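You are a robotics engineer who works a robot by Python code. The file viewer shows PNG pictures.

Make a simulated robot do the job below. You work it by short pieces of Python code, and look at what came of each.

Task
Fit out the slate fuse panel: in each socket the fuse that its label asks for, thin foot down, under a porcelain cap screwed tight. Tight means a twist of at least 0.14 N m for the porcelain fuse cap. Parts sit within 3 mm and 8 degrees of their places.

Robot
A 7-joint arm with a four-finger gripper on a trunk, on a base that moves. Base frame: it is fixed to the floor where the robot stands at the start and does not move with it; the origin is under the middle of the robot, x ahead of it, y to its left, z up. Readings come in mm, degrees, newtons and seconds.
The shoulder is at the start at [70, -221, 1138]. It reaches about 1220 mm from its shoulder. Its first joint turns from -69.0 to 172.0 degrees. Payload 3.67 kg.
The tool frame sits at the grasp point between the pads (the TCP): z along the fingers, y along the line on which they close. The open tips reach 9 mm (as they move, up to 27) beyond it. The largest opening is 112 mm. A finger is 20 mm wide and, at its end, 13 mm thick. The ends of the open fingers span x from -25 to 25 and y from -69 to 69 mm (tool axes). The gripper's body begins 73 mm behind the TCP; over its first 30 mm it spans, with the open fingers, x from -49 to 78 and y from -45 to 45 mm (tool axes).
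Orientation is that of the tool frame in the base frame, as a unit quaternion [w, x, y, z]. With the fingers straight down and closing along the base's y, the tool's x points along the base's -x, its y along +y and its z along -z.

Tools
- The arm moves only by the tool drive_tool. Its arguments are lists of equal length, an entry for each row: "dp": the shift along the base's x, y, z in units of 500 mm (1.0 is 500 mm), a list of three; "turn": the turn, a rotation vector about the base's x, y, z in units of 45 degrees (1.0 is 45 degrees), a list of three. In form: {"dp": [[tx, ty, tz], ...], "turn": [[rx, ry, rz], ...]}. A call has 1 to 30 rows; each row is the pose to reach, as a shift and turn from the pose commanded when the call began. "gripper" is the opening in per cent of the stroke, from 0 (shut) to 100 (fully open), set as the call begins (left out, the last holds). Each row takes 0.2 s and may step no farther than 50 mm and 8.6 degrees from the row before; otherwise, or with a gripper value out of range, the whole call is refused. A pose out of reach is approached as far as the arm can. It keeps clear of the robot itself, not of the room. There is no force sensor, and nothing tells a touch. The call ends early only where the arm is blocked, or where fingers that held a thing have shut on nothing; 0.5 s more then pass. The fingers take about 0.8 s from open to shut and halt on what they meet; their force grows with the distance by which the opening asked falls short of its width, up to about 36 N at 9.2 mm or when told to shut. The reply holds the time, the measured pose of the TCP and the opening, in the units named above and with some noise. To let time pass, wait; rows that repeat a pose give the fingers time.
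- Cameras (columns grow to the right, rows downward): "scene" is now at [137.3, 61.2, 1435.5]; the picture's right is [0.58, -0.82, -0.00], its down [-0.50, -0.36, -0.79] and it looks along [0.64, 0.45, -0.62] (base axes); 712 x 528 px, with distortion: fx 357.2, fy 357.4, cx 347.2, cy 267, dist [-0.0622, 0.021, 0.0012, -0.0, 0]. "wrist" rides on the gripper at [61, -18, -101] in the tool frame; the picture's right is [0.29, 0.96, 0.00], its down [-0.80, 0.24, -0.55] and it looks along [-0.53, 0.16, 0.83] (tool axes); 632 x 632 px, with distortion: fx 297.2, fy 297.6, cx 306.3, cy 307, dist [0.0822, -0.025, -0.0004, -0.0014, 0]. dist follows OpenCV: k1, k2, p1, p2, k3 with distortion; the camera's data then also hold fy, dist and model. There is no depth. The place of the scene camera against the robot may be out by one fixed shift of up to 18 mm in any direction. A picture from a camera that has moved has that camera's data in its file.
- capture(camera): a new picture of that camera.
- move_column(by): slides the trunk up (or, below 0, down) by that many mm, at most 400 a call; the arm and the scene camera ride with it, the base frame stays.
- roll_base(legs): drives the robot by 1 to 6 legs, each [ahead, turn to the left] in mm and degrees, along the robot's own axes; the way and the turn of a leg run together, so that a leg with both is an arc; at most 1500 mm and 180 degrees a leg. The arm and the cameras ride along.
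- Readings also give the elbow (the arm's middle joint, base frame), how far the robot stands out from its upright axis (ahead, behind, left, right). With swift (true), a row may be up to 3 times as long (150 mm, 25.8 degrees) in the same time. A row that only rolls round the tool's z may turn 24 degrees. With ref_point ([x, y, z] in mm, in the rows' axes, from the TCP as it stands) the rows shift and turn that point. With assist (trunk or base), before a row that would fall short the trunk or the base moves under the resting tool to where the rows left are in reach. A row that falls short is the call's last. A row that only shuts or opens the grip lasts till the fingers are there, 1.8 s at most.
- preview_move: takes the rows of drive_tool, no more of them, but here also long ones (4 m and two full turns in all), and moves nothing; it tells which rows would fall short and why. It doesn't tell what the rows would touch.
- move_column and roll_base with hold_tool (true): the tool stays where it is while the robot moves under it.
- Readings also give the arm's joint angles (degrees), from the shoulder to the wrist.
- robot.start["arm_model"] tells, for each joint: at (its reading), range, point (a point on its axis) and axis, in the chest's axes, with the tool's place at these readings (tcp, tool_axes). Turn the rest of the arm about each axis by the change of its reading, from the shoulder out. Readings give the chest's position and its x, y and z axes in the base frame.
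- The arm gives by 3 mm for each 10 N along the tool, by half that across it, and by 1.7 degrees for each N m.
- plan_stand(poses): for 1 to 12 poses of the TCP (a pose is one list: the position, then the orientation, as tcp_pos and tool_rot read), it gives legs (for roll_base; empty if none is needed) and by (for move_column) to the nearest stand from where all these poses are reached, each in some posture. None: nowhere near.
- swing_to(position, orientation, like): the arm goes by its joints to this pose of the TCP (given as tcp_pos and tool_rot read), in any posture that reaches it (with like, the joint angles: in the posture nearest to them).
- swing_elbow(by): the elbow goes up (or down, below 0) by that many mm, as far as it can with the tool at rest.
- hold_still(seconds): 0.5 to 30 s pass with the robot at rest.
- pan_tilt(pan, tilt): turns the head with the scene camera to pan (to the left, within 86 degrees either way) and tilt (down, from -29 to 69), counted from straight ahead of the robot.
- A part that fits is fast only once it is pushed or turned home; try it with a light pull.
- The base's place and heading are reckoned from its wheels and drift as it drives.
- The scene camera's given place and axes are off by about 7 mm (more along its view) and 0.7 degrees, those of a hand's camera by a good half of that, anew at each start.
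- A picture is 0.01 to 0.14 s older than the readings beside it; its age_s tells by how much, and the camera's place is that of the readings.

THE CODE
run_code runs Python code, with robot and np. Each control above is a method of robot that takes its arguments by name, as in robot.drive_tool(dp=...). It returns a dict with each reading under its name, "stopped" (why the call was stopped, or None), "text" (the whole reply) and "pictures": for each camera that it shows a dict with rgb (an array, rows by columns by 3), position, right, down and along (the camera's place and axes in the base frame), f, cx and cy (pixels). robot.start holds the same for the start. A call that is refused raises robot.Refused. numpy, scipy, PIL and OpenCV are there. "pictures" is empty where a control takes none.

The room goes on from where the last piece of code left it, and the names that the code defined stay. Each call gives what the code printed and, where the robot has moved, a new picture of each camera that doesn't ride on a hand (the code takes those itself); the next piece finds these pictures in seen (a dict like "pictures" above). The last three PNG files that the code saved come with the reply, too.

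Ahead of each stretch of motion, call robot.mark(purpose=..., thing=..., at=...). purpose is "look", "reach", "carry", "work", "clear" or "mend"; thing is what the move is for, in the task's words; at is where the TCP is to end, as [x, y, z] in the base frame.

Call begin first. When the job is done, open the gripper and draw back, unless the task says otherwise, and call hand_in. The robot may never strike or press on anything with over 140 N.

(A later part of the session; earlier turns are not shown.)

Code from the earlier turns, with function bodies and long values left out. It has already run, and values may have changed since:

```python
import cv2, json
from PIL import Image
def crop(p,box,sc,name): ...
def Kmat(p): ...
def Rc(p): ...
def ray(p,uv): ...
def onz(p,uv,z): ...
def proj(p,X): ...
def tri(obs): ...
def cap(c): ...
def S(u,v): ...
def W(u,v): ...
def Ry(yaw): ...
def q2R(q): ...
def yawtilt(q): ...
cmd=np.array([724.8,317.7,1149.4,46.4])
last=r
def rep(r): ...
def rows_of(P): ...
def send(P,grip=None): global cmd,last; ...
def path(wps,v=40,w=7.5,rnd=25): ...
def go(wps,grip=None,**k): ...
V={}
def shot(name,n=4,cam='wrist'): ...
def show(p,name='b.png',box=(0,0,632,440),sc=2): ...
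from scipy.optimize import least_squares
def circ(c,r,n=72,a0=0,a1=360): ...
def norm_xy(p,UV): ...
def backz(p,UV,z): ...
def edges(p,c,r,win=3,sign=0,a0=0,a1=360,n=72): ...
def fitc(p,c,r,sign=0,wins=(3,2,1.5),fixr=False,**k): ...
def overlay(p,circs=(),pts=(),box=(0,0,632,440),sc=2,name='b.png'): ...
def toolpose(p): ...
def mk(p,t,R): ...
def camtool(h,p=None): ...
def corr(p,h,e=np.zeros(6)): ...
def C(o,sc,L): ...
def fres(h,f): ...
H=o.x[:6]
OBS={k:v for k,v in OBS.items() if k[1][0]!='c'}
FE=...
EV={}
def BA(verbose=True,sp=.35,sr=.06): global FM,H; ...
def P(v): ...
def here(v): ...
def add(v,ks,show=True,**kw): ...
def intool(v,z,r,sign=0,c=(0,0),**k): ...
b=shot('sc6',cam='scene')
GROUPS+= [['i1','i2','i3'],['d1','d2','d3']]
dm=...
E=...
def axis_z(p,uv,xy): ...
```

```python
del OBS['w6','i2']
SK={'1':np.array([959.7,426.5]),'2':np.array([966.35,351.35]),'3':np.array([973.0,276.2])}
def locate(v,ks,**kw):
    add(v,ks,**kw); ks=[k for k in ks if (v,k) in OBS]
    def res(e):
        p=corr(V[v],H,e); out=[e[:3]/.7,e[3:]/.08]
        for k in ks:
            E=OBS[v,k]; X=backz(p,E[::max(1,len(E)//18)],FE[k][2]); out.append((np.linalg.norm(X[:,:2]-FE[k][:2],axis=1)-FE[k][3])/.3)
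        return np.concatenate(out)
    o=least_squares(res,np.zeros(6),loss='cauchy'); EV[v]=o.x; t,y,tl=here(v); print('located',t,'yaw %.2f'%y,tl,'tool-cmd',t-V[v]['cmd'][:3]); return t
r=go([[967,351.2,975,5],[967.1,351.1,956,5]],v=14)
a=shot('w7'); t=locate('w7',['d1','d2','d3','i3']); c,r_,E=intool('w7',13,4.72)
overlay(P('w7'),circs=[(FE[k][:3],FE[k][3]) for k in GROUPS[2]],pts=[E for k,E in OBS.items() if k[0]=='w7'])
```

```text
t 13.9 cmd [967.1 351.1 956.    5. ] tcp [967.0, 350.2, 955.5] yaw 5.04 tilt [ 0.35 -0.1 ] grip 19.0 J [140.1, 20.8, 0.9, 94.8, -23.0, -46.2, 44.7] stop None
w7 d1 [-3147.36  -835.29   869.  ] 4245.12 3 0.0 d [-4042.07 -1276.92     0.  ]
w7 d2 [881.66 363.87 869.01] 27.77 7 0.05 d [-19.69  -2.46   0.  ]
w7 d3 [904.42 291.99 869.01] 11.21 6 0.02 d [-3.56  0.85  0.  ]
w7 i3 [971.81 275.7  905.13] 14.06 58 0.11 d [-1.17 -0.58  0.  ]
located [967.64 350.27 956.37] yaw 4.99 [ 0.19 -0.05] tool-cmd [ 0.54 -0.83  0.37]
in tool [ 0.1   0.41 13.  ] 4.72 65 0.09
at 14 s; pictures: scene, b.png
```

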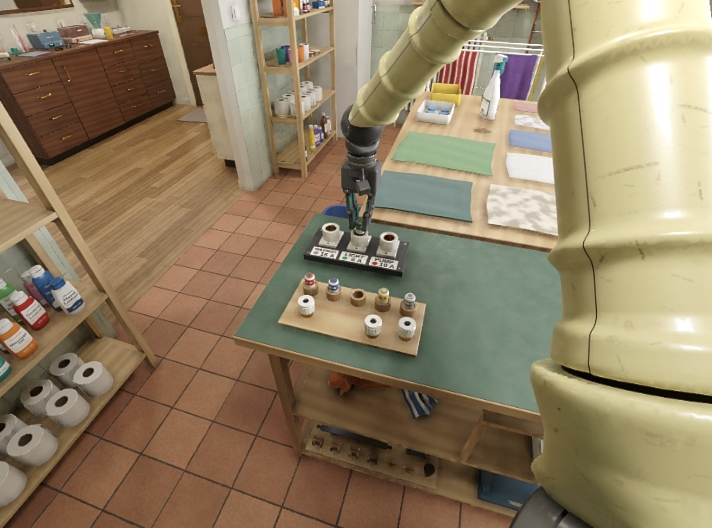

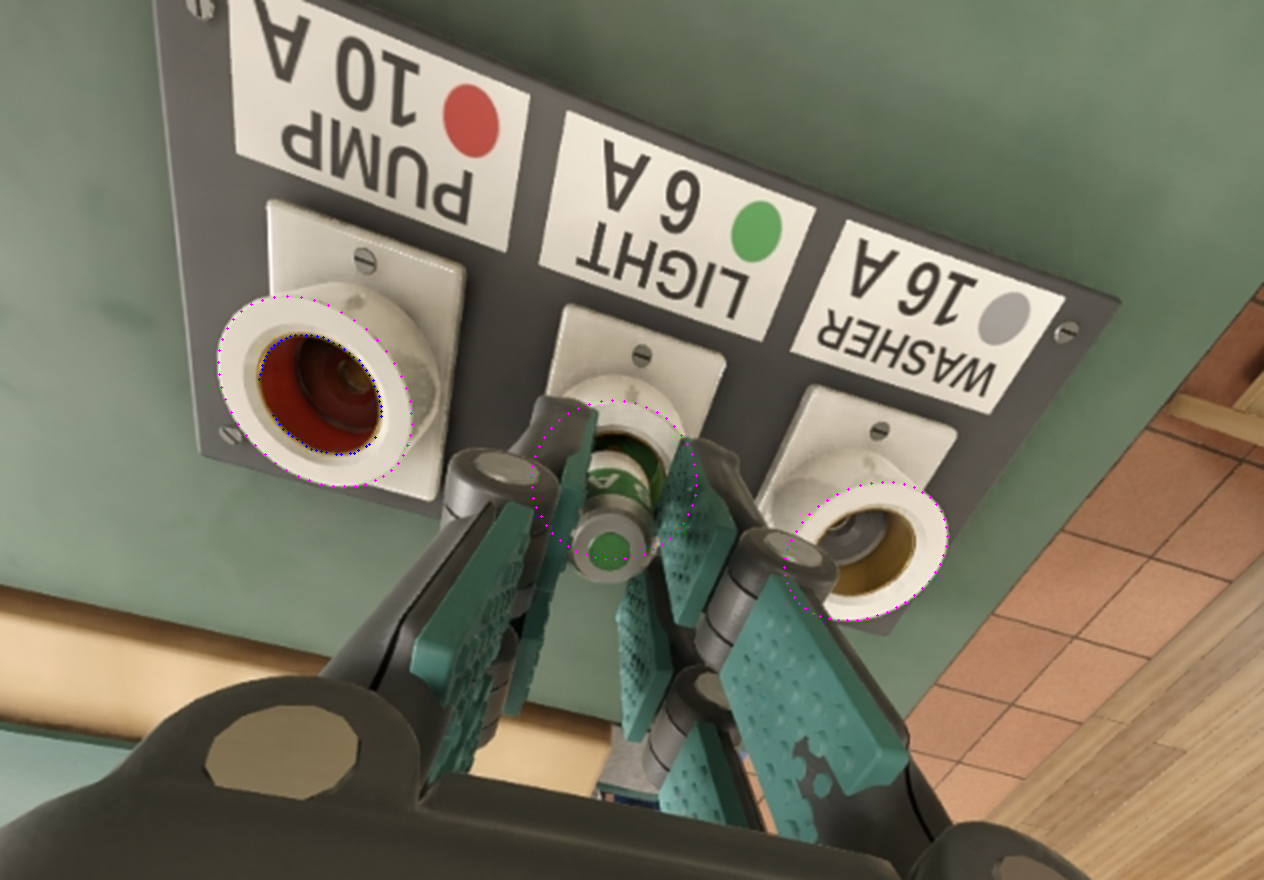

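```python
def add(v,ks,**kw):
    for k in ks:
        sg=0 if (k in GROUPS[0] or k[0]=='f') else (1 if k[0] in 'cidk' else -1)
        try:
            c,r_,E,e=fitc(P(v),FE[k][:3],FE[k][3],sign=sg,**{'wins':(4,2,1.5),**kw}); ok=len(E)>30 and abs(r_-FE[k][3])<.5
            print(' ',v,k,c,round(r_,2),len(E),round(e,2),'d',(c-FE[k][:3])[:2],'' if ok else 'REJ')
            if ok: OBS[v,k]=E
        except Exception as ex: print(k,'fail')
t=locate('w7',['d1','d2','d3','i3'])
d=np.array([966.7,350.9])-t[:2]; print(d)
assert np.linalg.norm(d)<2
r=go([[cmd[0]+d[0],cmd[1]+d[1],952,5],[cmd[0]+d[0],cmd[1]+d[1],942,5]],v=5,rnd=2)
a=shot('w8'); t=locate('w8',['d1','d2','d3','i3']); c,r_,E=intool('w8',13,4.72)
overlay(P('w8'),circs=[(FE[k][:3],FE[k][3]) for k in GROUPS[2]],pts=[E for k,E in OBS.items() if k[0]=='w8'])
```

```text
w7 d1 [894.58 441.78 869.  ] 6.62 72 0.0 d [-0.14  0.16] 
  w7 d2 [901.16 366.33 869.01] 6.6 72 0.0 d [-0.2  -0.01] 
  w7 d3 [907.74 290.89 869.01] 6.61 72 0.01 d [-0.25 -0.25] 
  w7 i3 [972.95 276.2  905.13] 13.97 56 0.11 d [-0.04 -0.08] 
located [967.29 350.38 956.39] yaw 5.01 [-0.16 -0.06] tool-cmd [ 0.19 -0.72  0.39]
[-0.59  0.52]
t 15.1 cmd [966.51 351.62 942.     5.  ] tcp [966.1, 351.2, 943.2] yaw 5.04 tilt [ 0.24 -0.22] grip 19.0 J [139.2, 20.7, 0.8, 95.1, -22.9, -44.8, 44.8] stop None
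  w8 d1 [894.85 441.15 869.  ] 6.56 72 0.01 d [ 0.13 -0.47] 
  w8 d2 [901.32 366.37 869.01] 6.6 72 0.0 d [-0.03  0.04] 
  w8 d3 [907.82 291.43 869.01] 6.6 72 0.04 d [-0.17  0.29] 
  w8 i3 [972.51 276.96 905.13] 13.89 56 0.12 d [-0.48  0.68] 
located [966.22 351.47 943.15] yaw 4.99 [ 0.07 -0.07] tool-cmd [-0.29 -0.16  1.15]
in tool [ 0.11  0.39 13.  ] 4.71 66 0.1
at 15 s; pictures: scene, b.png
```

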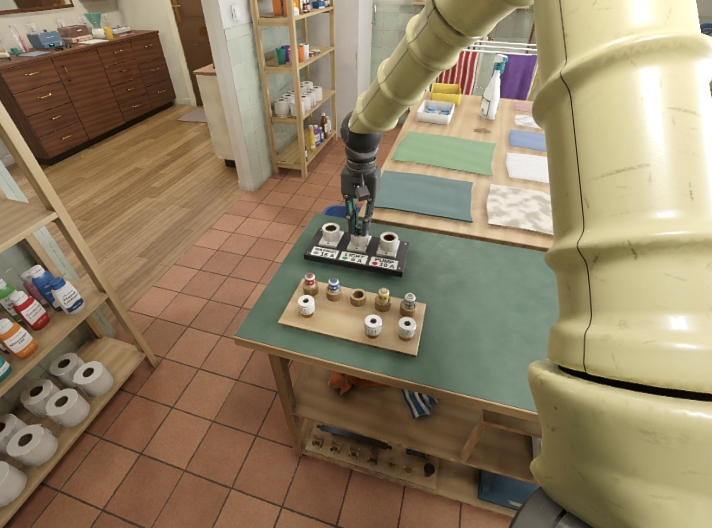

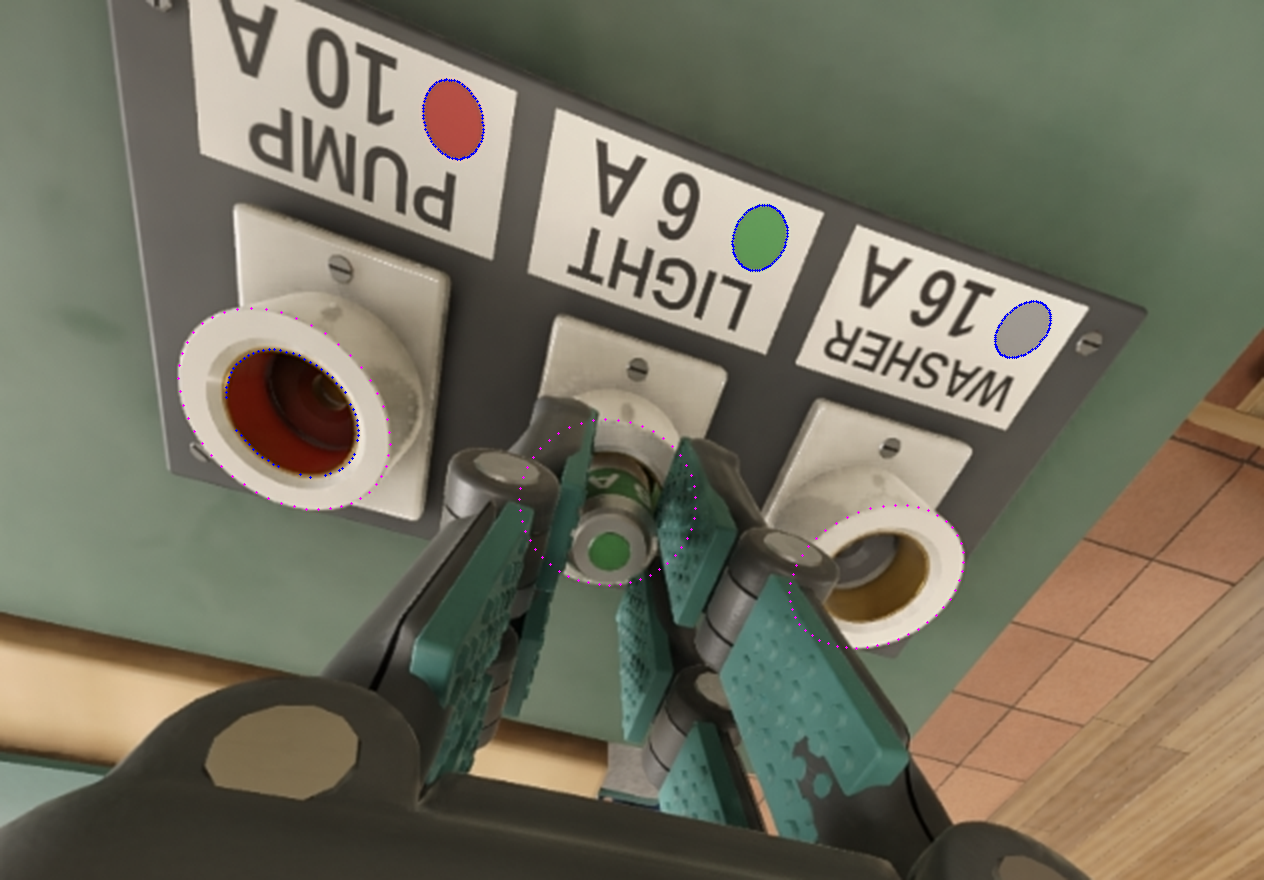

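```python
ims=[]
for v,k in (('w6','2'),('w6','3'),('w7','3'),('w8','3'),('w6','1'),('w7','1')):
    p=P(v); u=proj(p,np.r_[SK[k],885])[0].astype(int); box=(u[0]-22,u[1]-22,u[0]+22,u[1]+22)
    im=np.array(Image.fromarray(p['rgb']).crop(box).resize((440,440),Image.BICUBIC)); im=(255*np.clip(im/150,0,1)**.8).astype(np.uint8)
    for z in (870,874,878,882,886):
        q=(proj(p,np.r_[SK[k],z])[0]-box[:2]+.5)*10; cv2.circle(im,tuple(q.astype(int).tolist()),2,(0,255,255) if z!=878 else (255,255,255),-1)
    ims.append(im)
Image.fromarray(np.vstack([np.hstack(ims[:3]),np.hstack(ims[3:])])).save('a.png')
```

```text
at 15 s; pictures: a.png
```

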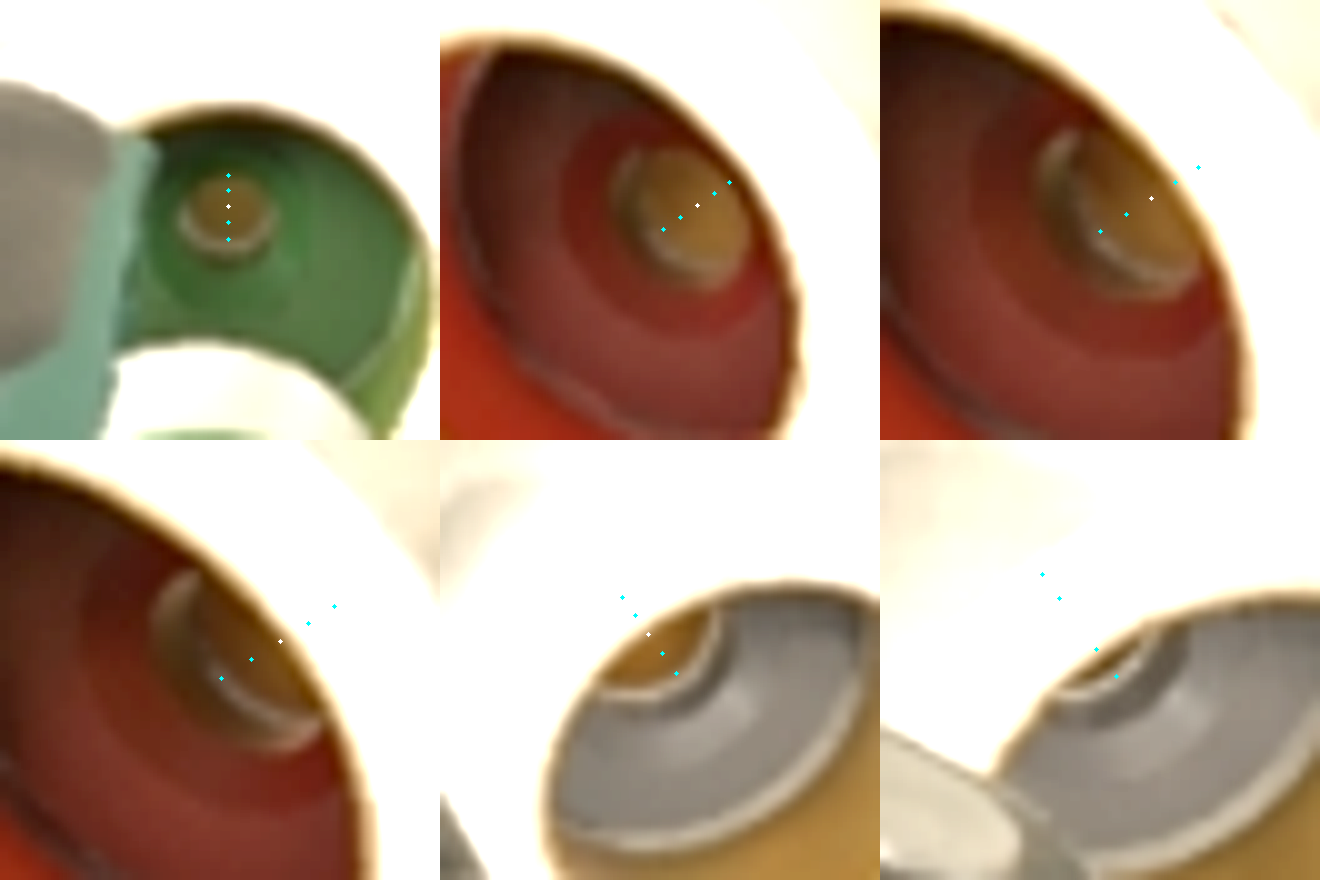

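```python
r=send([[966.7,351.4,940.2,5],[966.7,351.4,938.8,5]])
a=shot('w9'); t=locate('w9',['d1','d2','d3','i3']); c,r_,E=intool('w9',13,4.72)
robot.mark(purpose='clear',thing='6 A fuse',at=[966.7,351.4,975])
r=send([cmd.copy()],grip=42)
a=shot('w10'); t=locate('w10',['d1','d2','d3']); c,r_,E=intool('w10',13,4.72)
def top(v,k,z=927,r=4.72,sign=0):
    c,r_,E,e=fitc(P(v),np.r_[SK[k],z],r,sign=sign,wins=(4,3,2,1.5)); zz,off=axis_z(P(v),proj(P(v),c)[0],SK[k]); print(' top',k,c,'r %.2f n %d'%(r_,len(E)),'off',c[:2]-SK[k],'| on axis z %.1f'%zz,off); return E
E=top('w10','2')
overlay(P('w10'),pts=[E])
```

```text
t 15.7 cmd [966.7 351.4 938.8   5. ] tcp [966.3, 350.3, 940.3] yaw 5.04 tilt [ 0.36 -0.33] grip 19.0 J [139.0, 20.9, 0.9, 95.0, -22.9, -44.7, 44.6] stop None
  w9 d1 [894.06 440.44 869.  ] 6.59 72 0.01 d [-0.66 -1.18] 
  w9 d2 [900.69 365.32 869.01] 6.62 72 0.0 d [-0.67 -1.02] 
  w9 d3 [907.3  290.11 869.01] 6.63 72 0.03 d [-0.69 -1.03] 
  w9 i3 [972.26 275.38 905.13] 13.76 59 0.1 d [-0.72 -0.9 ] 
located [967.01 351.35 940.72] yaw 5.05 [ 0.37 -0.28] tool-cmd [ 0.31 -0.05  1.92]
in tool [ 0.13  0.39 13.  ] 4.7 65 0.09
t 16.3 cmd [966.7 351.4 938.8   5. ] tcp [966.3, 349.7, 940.5] yaw 5.04 tilt [0.22 0.12] grip 42.6 J [138.9, 20.6, 0.8, 94.9, -22.9, -44.8, 44.8] stop None
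  w10 d1 [892.74 439.68 869.  ] 6.57 72 0.01 d [-1.98 -1.94] 
  w10 d2 [899.42 364.77 869.01] 6.6 72 0.0 d [-1.93 -1.56] 
  w10 d3 [906.09 289.75 869.01] 6.61 72 0.03 d [-1.9  -1.39] 
located [967.24 350.48 939.96] yaw 5.05 [0.12 0.14] tool-cmd [ 0.54 -0.92  1.16]
in tool [ 0.58  0.68 13.  ] 4.78 66 0.09
 top 2 [966.55 351.06 927.  ] r 4.78 n 68 off [ 0.2  -0.29] | on axis z 927.2 [ 0.12 -0.32]
at 16 s; pictures: scene, b.png
```

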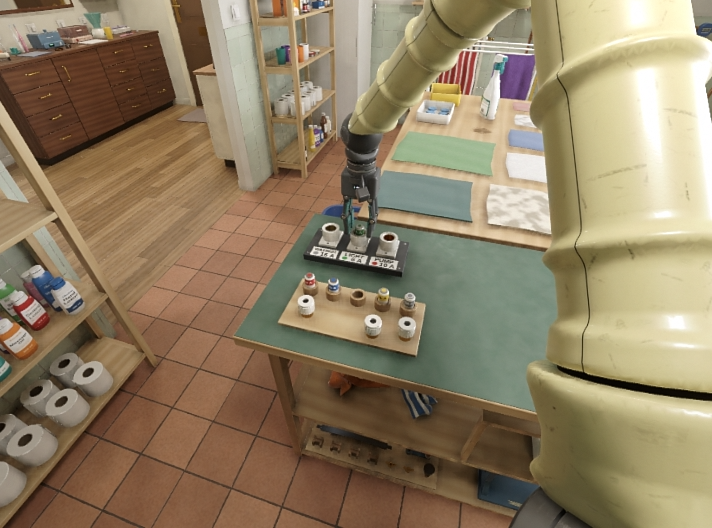

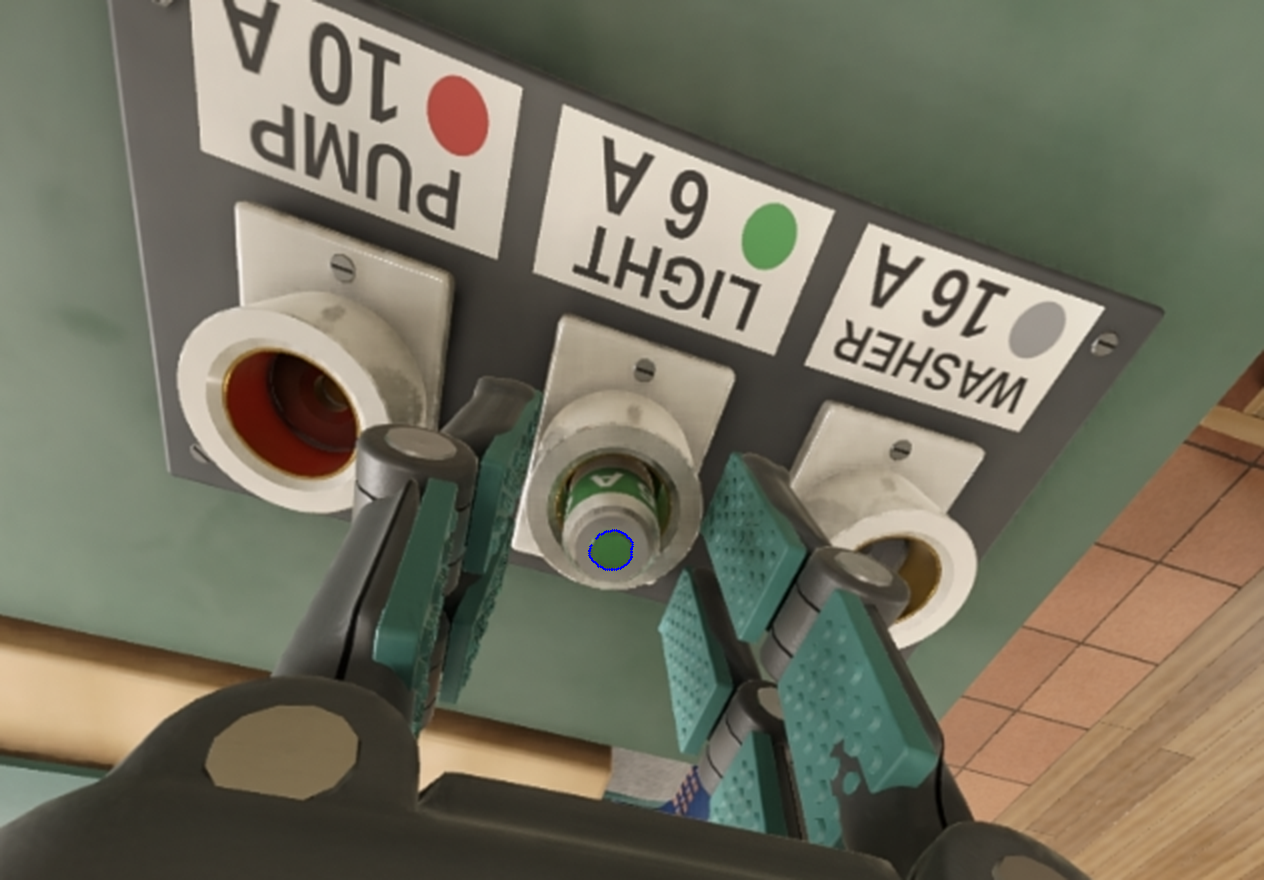

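```python
def go2(wps,fin,grip=None,v=38,vf=12,rnd=30,w=7.5):
    # fast part through wps, then a slower last stretch to fin, all in one call
    global cmd
    A=path(list(wps)+[fin],v=1,w=w/v,rnd=rnd); A=np.vstack([cmd,A]); d=np.diff(A,axis=0)
    s=np.r_[0,np.cumsum(np.maximum(np.linalg.norm(d[:,:3],axis=1),abs(d[:,3])*v/w)+1e-9)]; L=s[-1]; n=2
    while True:
        wt=np.array([min(v,14+13*i,vf*.4+vf*.55*(n-1-i)) for i in range(n)])
        if wt.sum()>=L: break
        n+=1
    u=np.cumsum(wt)/wt.sum()*L
    return send(np.array([np.interp(u,s,A[:,k]) for k in range(4)]).T,grip)
robot.mark(purpose='reach',thing='10 A fuse (red)',at=[778.3,401.4,920])
r=go2([[966.7,351.4,982,5],[778.8,401.7,968,5]],[778.8,401.7,920.5,5])
a=shot('w11'); t=locate('w11',['red','c1','d1']); c,r_,E=intool('w11',t[2]-906.9,4.72)
overlay(P('w11'),pts=[E for k,E in OBS.items() if k[0]=='w11'])
```

```text
t 19.1 cmd [778.8 401.7 920.5   5. ] tcp [778.0, 402.4, 922.3] yaw 5.04 tilt [0.11 0.12] grip 42.6 J [143.5, 8.5, 6.0, 112.7, -19.5, -32.8, 57.8] stop None
  w11 red [778.97 401.39 906.91] 4.78 68 0.05 d [0.67 0.04] 
  w11 c1 [714.86 380.3  896.67] 6.35 72 0.03 d [0.2  0.07] 
  w11 d1 [895.9 441.4 869. ] 6.6 57 0.08 d [ 1.18 -0.23] 
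located [777.61 402.09 921.8 ] yaw 5.15 [0.18 0.03] tool-cmd [-1.19  0.39  1.3 ]
in tool [-0.7  -0.76 14.9 ] 4.76 68 0.05
at 19 s; pictures: scene, b.png
```

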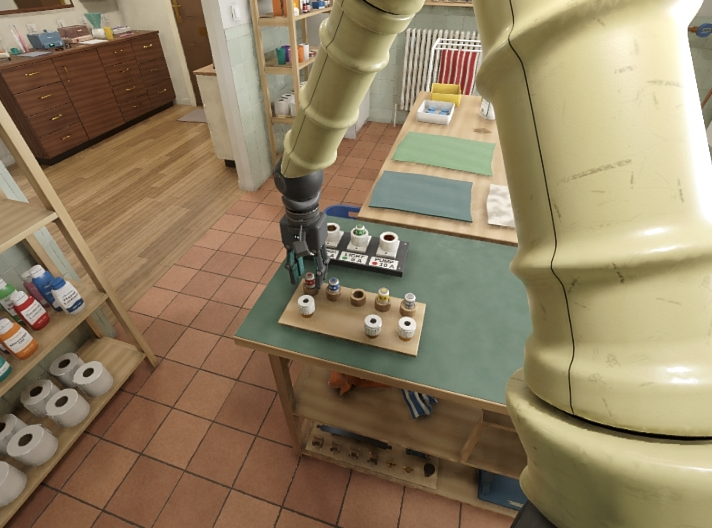

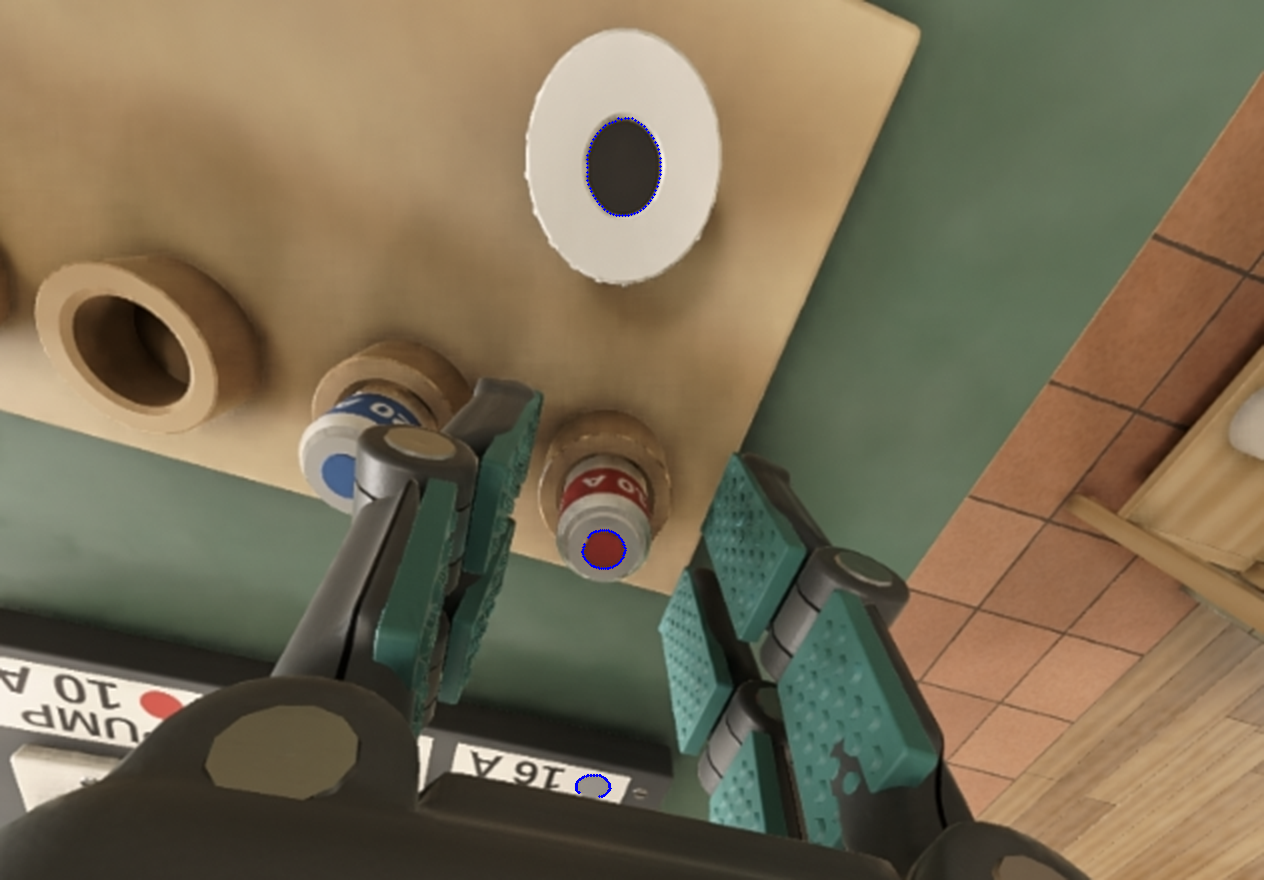

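```python
r=send([[779.4,400.9,919.2,5]]*3,grip=13)
a=shot('w12'); t=locate('w12',['c1']); c,r_,E=intool('w12',t[2]-906.9,4.72)
assert 17.5<r['grip_width']<21 and np.linalg.norm(c[:2])<1.5
robot.mark(purpose='carry',thing='10 A fuse to the PUMP socket',at=[973,276.2,940])
r=go2([[779.2,401,1003,5],[973.3,276.3,1003,5]],[973.3,276.3,957,5],rnd=35)
a=shot('w13'); t=locate('w13',['d1','d2','d3','i1']); c,r_,E=intool('w13',13,4.72); E=top('w13','2')
overlay(P('w13'),circs=[(FE[k][:3],FE[k][3]) for k in GROUPS[2]],pts=[E for k,E in OBS.items() if k[0]=='w13'])
```

```text
t 20.1 cmd [779.4 400.9 919.2   5. ] tcp [780.1, 401.1, 920.9] yaw 5.04 tilt [0.23 0.01] grip 19.2 J [143.4, 8.7, 5.9, 112.7, -19.6, -32.8, 57.6] stop None
  w12 c1 [714.75 379.97 896.67] 6.33 72 0.03 d [ 0.09 -0.26] 
located [778.62 400.97 920.47] yaw 5.00 [0.19 0.1 ] tool-cmd [-0.78  0.07  1.27]
in tool [-0.19  0.03 13.57] 4.73 68 0.09
t 23.3 cmd [973.3 276.3 957.    5. ] tcp [972.3, 275.5, 959.5] yaw 5.04 tilt [0.11 0.01] grip 19.2 J [144.9, 25.1, -3.8, 100.0, -26.2, -44.4, 42.5] stop None
  w13 d1 [894.51 440.84 869.  ] 6.59 72 0.0 d [-0.21 -0.79] 
  w13 d2 [901.07 365.83 869.01] 6.58 72 0.0 d [-0.28 -0.5 ] 
  w13 d3 [907.64 290.69 869.01] 6.57 72 0.0 d [-0.35 -0.45] 
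  w13 i1 [959.43 425.69 905.11] 14.26 62 0.16 d [-0.18 -0.82] 
located [973.98 274.81 958.05] yaw 5.01 [0.24 0.12] tool-cmd [ 0.68 -1.49  1.05]
in tool [ 0.1  -0.03 13.  ] 4.71 65 0.09
 top 2 [966.54 350.87 927.  ] r 4.84 n 68 off [ 0.19 -0.48] | on axis z 926.6 [ 0.34 -0.18]
at 23 s; pictures: scene, b.png
```

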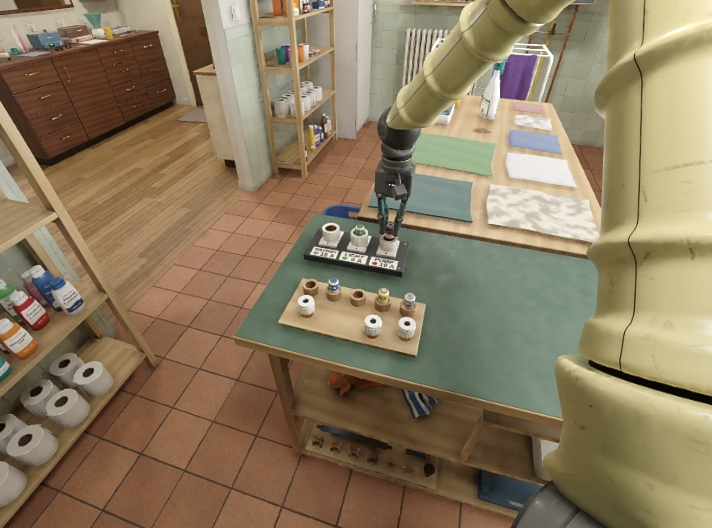

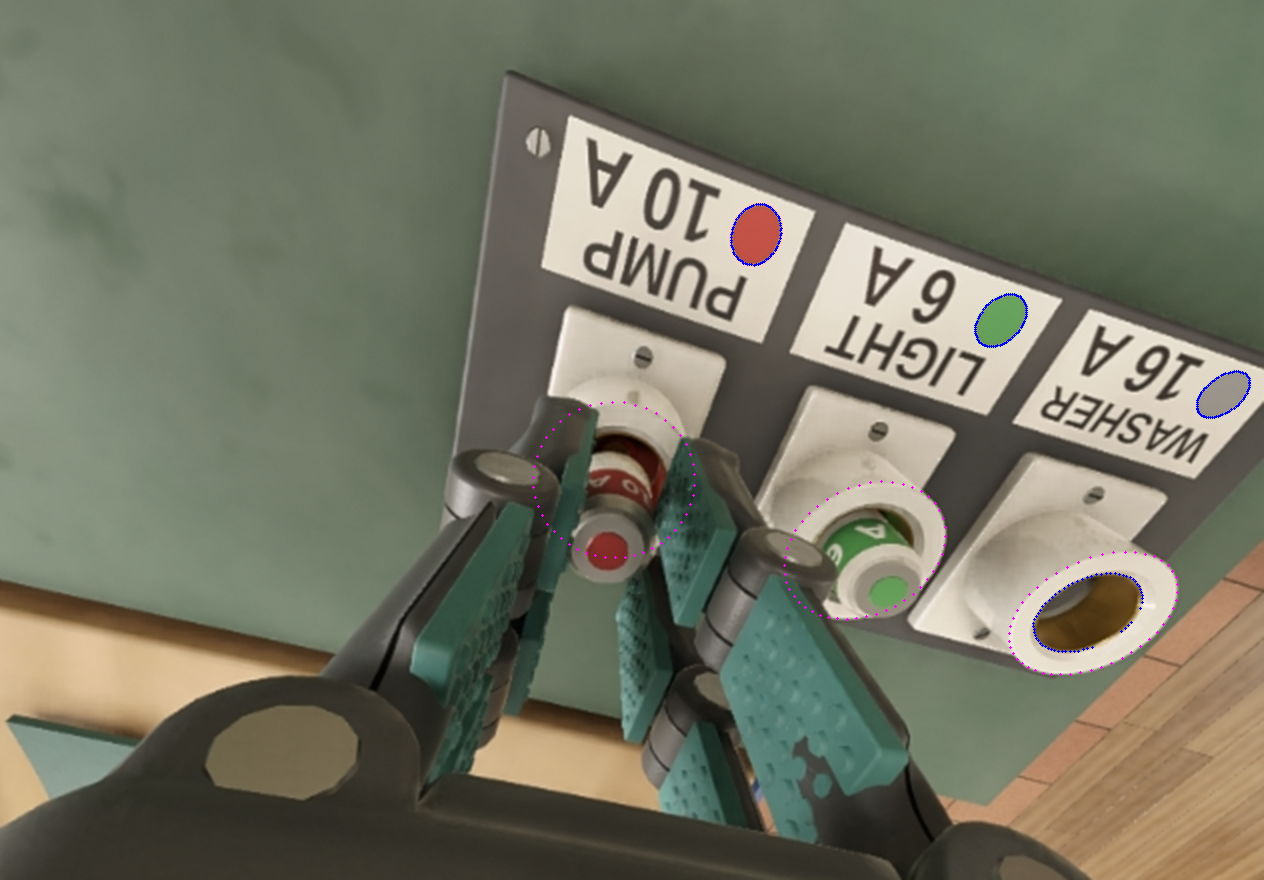

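```python
r=go([[973.0,277.1,952,5],[973.0,277.1,939.4,5]],v=6,rnd=2)
a=shot('w14'); t=locate('w14',['d1','d2','d3','i1']); c,r_,E=intool('w14',13,4.72)
if t[2]<941.8 and abs(c[0]-.1)<.4:
    robot.mark(purpose='clear',thing='10 A fuse',at=[973,277,980])
    r=send([cmd.copy()],grip=42)
    a=shot('w15'); t=locate('w15',['d1','d2','d3','i1']); E=top('w15','3'); E2=top('w15','2')
    overlay(P('w15'),pts=[E,E2])
```

```text
t 24.7 cmd [973.  277.1 939.4   5. ] tcp [971.9, 276.3, 940.5] yaw 5.04 tilt [0.22 0.12] grip 19.2 J [143.4, 25.0, -3.8, 100.0, -26.2, -42.9, 42.6] stop None
  w14 d1 [893.64 440.1  869.  ] 6.56 28 0.01 d [-1.07 -1.52] REJ
  w14 d2 [900.29 365.28 869.01] 6.56 72 0.0 d [-1.07 -1.05] 
  w14 d3 [906.91 290.39 869.01] 6.59 72 0.0 d [-1.07 -0.75] 
  w14 i1 [958.34 424.87 905.11] 14.2 58 0.15 d [-1.28 -1.64] 
located [973.38 276.55 940.97] yaw 5.03 [0.22 0.09] tool-cmd [ 0.38 -0.55  1.57]
in tool [ 0.09 -0.03 13.  ] 4.7 66 0.09
t 25.3 cmd [973.  277.1 939.4   5. ] tcp [971.6, 276.7, 941.7] yaw 5.04 tilt [0.22 0.12] grip 42.5 J [143.5, 25.0, -3.8, 100.1, -26.1, -42.9, 42.6] stop None
  w15 d1 [893.32 443.51 869.  ] 6.66 30 0.01 d [-1.4   1.89] REJ
  w15 d2 [900.09 367.76 869.01] 6.63 72 0.0 d [-1.26  1.43] 
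  w15 d3 [906.83 292.03 869.01] 6.66 72 0.04 d [-1.15  0.89] 
  w15 i1 [959.   428.63 905.11] 14.45 54 0.11 d [-0.62  2.13] 
located [973.02 276.41 942.31] yaw 5.07 [0.26 0.46] tool-cmd [ 0.02 -0.69  2.91]
 top 3 [973.86 277.15 927.  ] r 4.75 n 68 off [0.86 0.95] | on axis z 929.2 [-0.2   0.56]
 top 2 [966.6  351.55 927.  ] r 4.71 n 61 off [0.25 0.2 ] | on axis z 927.3 [ 0.11 -0.06]
at 26 s; pictures: scene, b.png
```

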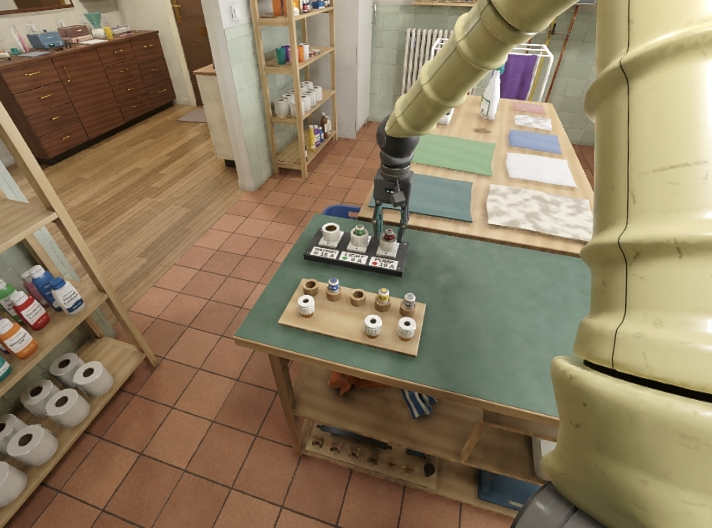

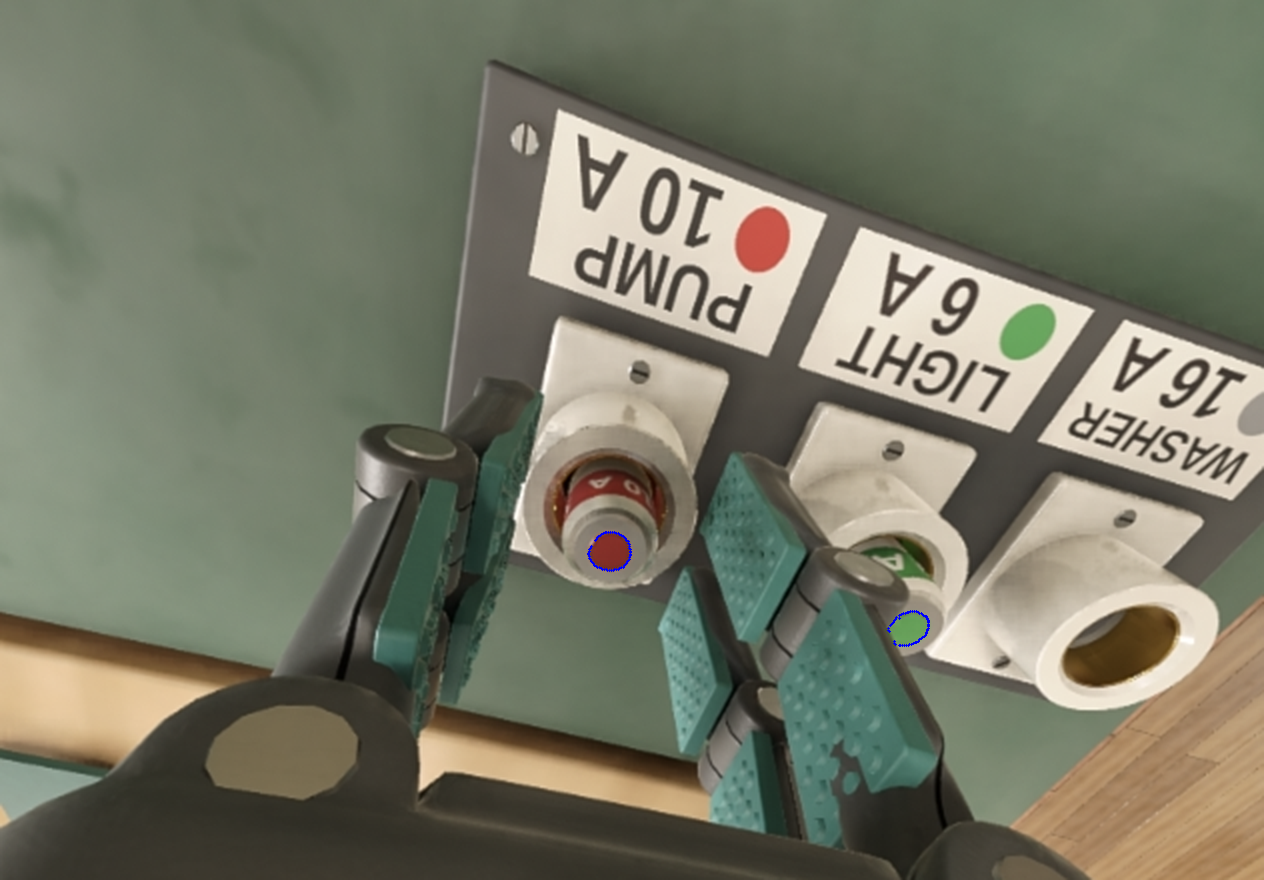

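```python
robot.mark(purpose='reach',thing='16 A fuse (grey)',at=[794.5,181.1,920])
r=go2([[973,277.1,982,5],[795.4,181.5,968,5]],[795.4,181.5,919.2,5])
a=shot('w16'); t=locate('w16',['grey','c2','d3']); c,r_,E=intool('w16',t[2]-906.9,4.8)
FE['c3']=np.array([729,170,896.7,6.38]); print(proj(P('w16'),FE['c3'][:3])*2)
overlay(P('w16'),pts=[E for k,E in OBS.items() if k[0]=='w16'])
```

```text
t 28.1 cmd [795.4 181.5 919.2   5. ] tcp [795.5, 180.3, 920.2] yaw 5.04 tilt [0.11 0.01] grip 42.5 J [155.3, 19.8, -12.2, 129.1, -30.2, -25.0, 49.4] stop None
  w16 grey [794.55 181.81 906.9 ] 4.82 69 0.09 d [0.04 0.7 ] 
  w16 c2 [711.57 235.3  896.67] 6.48 72 0.04 d [-0.53  1.18] 
  w16 d3 [906.11 291.69 869.01] 7.84 21 0.42 d [-1.87  0.55] REJ
located [795.29 179.9  920.48] yaw 5.05 [ 0.15 -0.11] tool-cmd [-0.11 -1.6   1.28]
in tool [ 0.65  1.25 13.58] 4.79 69 0.09
[[694.36 177.54]]
at 28 s; pictures: scene, b.png
```

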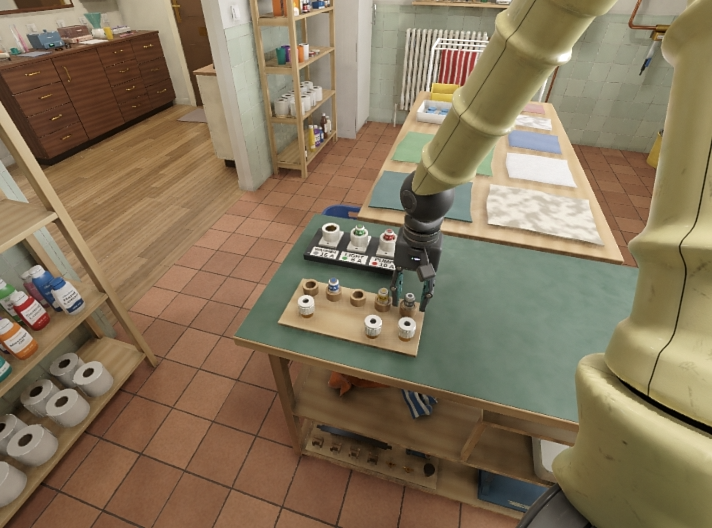

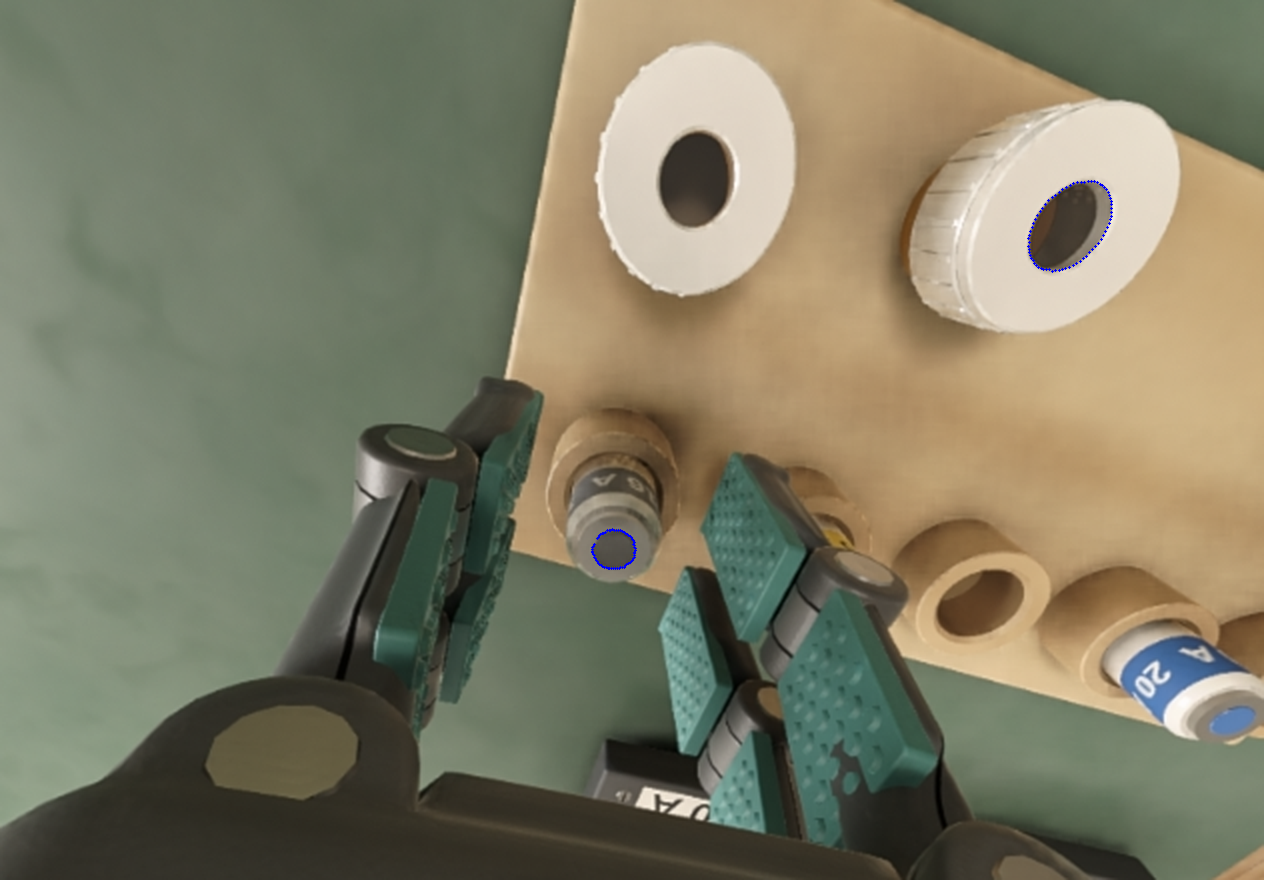

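```python
add('w16',['c3'])
r=send([[795.0,182.1,919.0,5]]*3,grip=13)
a=shot('w17'); t=locate('w17',['c2']); add('w17',['c3']); c,r_,E=intool('w17',t[2]-906.9,4.8)
assert 17.5<r['grip_width']<21 and np.linalg.norm(c[:2])<1.5
robot.mark(purpose='carry',thing='16 A fuse to the WASHER socket',at=[959.7,426.5,940])
r=go2([[795,182,1003,5],[959.5,427,1003,5]],[959.5,427,957,5],rnd=35)
a=shot('w18'); t=locate('w18',['d1','d2','d3']); c,r_,E=intool('w18',13,4.8); E=top('w18','2'); E3=top('w18','3')
overlay(P('w18'),circs=[(FE[k][:3],FE[k][3]) for k in GROUPS[2]],pts=[E for k,E in OBS.items() if k[0]=='w18']+[E,E3])
```

```text
w16 c3 [729.22 170.34 896.7 ] 6.36 68 0.06 d [0.22 0.34] 
t 29.3 cmd [795.  182.1 919.    5. ] tcp [795.3, 181.3, 921.3] yaw 5.04 tilt [0.23 0.01] grip 18.9 J [155.3, 19.9, -12.1, 129.2, -30.1, -25.0, 49.4] stop None
  w17 c2 [711.7  234.46 896.67] 6.43 72 0.03 d [-0.4   0.34] 
located [793.91 180.55 920.16] yaw 4.96 [ 0.14 -0.16] tool-cmd [-1.09 -1.55  1.16]
  w17 c3 [729.05 170.54 896.7 ] 6.32 68 0.05 d [0.05 0.54] 
in tool [-0.13  0.02 13.26] 4.73 67 0.09
t 32.6 cmd [959.5 427.  957.    5. ] tcp [958.9, 427.0, 958.5] yaw 5.04 tilt [0.11 0.01] grip 18.9 J [135.8, 16.7, 5.3, 88.4, -20.7, -49.0, 47.4] stop None
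  w18 d1 [893.9  439.98 869.  ] 6.6 72 0.01 d [-0.82 -1.64] 
  w18 d2 [900.58 364.7  869.01] 6.61 72 0.0 d [-0.77 -1.63] 
  w18 d3 [907.2  289.38 869.01] 6.65 28 0.0 d [-0.78 -1.76] REJ
located [959.9  427.03 959.38] yaw 5.03 [ 0.1  -0.06] tool-cmd [0.4  0.03 2.38]
in tool [ 0.01 -0.04 13.  ] 4.76 55 0.1
 top 2 [966.58 351.04 927.  ] r 4.83 n 72 off [ 0.23 -0.31] | on axis z 927.6 [-0.06 -0.07]
Traceback (most recent call last):
  File "code18", line 7, in top
    c,r_,E,e=fitc(P(v),np.r_[SK[k],z],r,sign=sign,wins=(4,3,2,1.5)); zz,off=axis_z(P(v),proj(P(v),c)[0],SK[k]); print(' top',k,c,'r %.2f n %d'%(r_,len(E)),'off',c[:2]-SK[k],'| on axis z %.1f'%zz,off); return E
             ~~~~^^^^^^^^^^^^^^^^^^^^^^^^^^^^^^^^^^^^^^^^^^^^^^^^^^
  File "code7", line 22, in fitc
    E=edges(p,c,r,w,sign,**k); X=backz(p,E,c[2])[:,:2]; r0=r
                                 ~~~~~^^^^^^^^^^
  File "code7", line 7, in backz
    xy=norm_xy(p,UV); d=np.c_[xy,np.ones(len(xy))]@Rc(p).T; o=np.array(p['position']); return o+d*((z-o[2])/d[:,2])[:,None]
  File "code7", line 5, in norm_xy
    def norm_xy(p,UV): return cv2.undistortPointsIter(np.array(UV,float).reshape(-1,1,2),Kmat(p),np.array(p['dist'],float),None,None,(3,100,1e-9))[:,0]
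                              ~~~~~~~~~~~~~~~~~~~~~~~^^^^^^^^^^^^^^^^^^^^^^^^^^^^^^^^^^^^^^^^^^^^^^^^^^^^^^^^^^^^^^^^^^^^^^^^^^^^^^^^^^^^^^^^^^^^^
cv2.error: OpenCV(4.12.0) /io/opencv/modules/calib3d/src/undistort.dispatch.cpp:347: error: (-215:Assertion failed) CV_IS_MAT(_src) && CV_IS_MAT(_dst) && (_src->rows == 1 || _src->cols == 1) && (_dst->rows == 1 || _dst->cols == 1) && _src->cols + _src->rows - 1 == _dst->rows + _dst->cols - 1 && (CV_MAT_TYPE(_src->type) == CV_32FC2 || CV_MAT_TYPE(_src->type) == CV_64FC2) && (CV_MAT_TYPE(_dst->type) == CV_32FC2 || CV_MAT_TYPE(_dst->type) == CV_64FC2) in function 'cvUndistortPointsInternal'
at 33 s; pictures: scene
```

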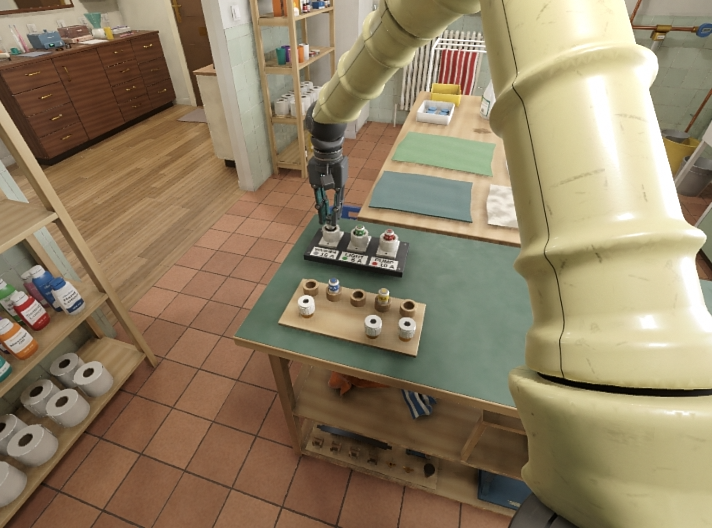

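```python
r=go([[959.6,426.7,952,5],[959.6,426.7,938.8,5]],v=6,rnd=2)
a=shot('w19'); t=locate('w19',['d1','d2']); c,r_,E=intool('w19',13,4.76)
if t[2]<942 and abs(c[0])<.4:
    robot.mark(purpose='clear',thing='16 A fuse',at=[959.6,426.7,980])
    r=send([cmd.copy()],grip=52)
    a=shot('w20'); t=locate('w20',['d1','d2']); E=top('w20','1'); E2=top('w20','2')
    overlay(P('w20'),pts=[E,E2])
b=shot('sc20',cam='scene'); crop(b,(300,190,420,290),8,'a.png'); print(last['text'])
```

```text
t 33.8 cmd [959.6 426.7 938.8   5. ] tcp [959.7, 423.8, 941.9] yaw 5.04 tilt [0.22 0.12] grip 18.9 J [134.5, 16.6, 5.1, 88.7, -20.7, -47.5, 47.3] stop None
  w19 d1 [892.64 441.36 869.  ] 6.63 72 0.0 d [-2.08 -0.26] 
  w19 d2 [899.3  366.05 869.01] 6.64 72 0.04 d [-2.05 -0.29] 
located [959.76 425.82 940.71] yaw 5.00 [ 0.27 -0.1 ] tool-cmd [ 0.16 -0.88  1.91]
in tool [-0.01  0.05 13.  ] 4.69 69 0.14
t 34.6 cmd [959.6 426.7 938.8   5. ] tcp [959.3, 425.1, 940.4] yaw 5.04 tilt [0.23 0.01] grip 52.3 J [134.5, 16.6, 5.1, 88.6, -20.7, -47.5, 47.3] stop None
  w20 d1 [893.23 440.68 869.  ] 6.65 72 0.0 d [-1.49 -0.94] 
  w20 d2 [899.84 365.14 869.01] 6.67 72 0.04 d [-1.51 -1.19] 
located [959.72 426.69 940.38] yaw 4.99 [ 0.2  -0.06] tool-cmd [ 0.12 -0.01  1.58]
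 top 1 [960.03 426.83 927.  ] r 4.77 n 63 off [0.33 0.33] | on axis z 927.8 [-0.07  0.18]
 top 2 [966.58 351.03 927.  ] r 4.81 n 72 off [ 0.23 -0.32] | on axis z 927.5 [-0.06 -0.07]
clock: 34.6
tcp_pos: [959.3, 425.1, 940.4]
tool_rot: [-0.002, -0.044, 0.999, 0.0]
grip_width: 52.3
joint angles: [134.5, 16.6, 5.1, 88.6, -20.7, -47.5, 47.3]
elbow: [717.8, 135.6, 1463.3]
joints allow a turn about the tool's z of: [170.0, -250.0]
trunk travel left (down, up): [-586.0, 254.0]
robot x, y, heading: [143.3, 61.3, 46.2]
stands out: [887.0, 280.0, 300.0, 441.0]
chest position: [143.3, 61.7, 1138.7]
chest axes: [[0.6906, 0.7232, -0.0002], [-0.7232, 0.6906, 0.0004], [0.0004, -0.0001, 1.0]]
head pan, tilt: [-25.9, 41.9]
at 35 s; pictures: scene, b.png, a.png
```

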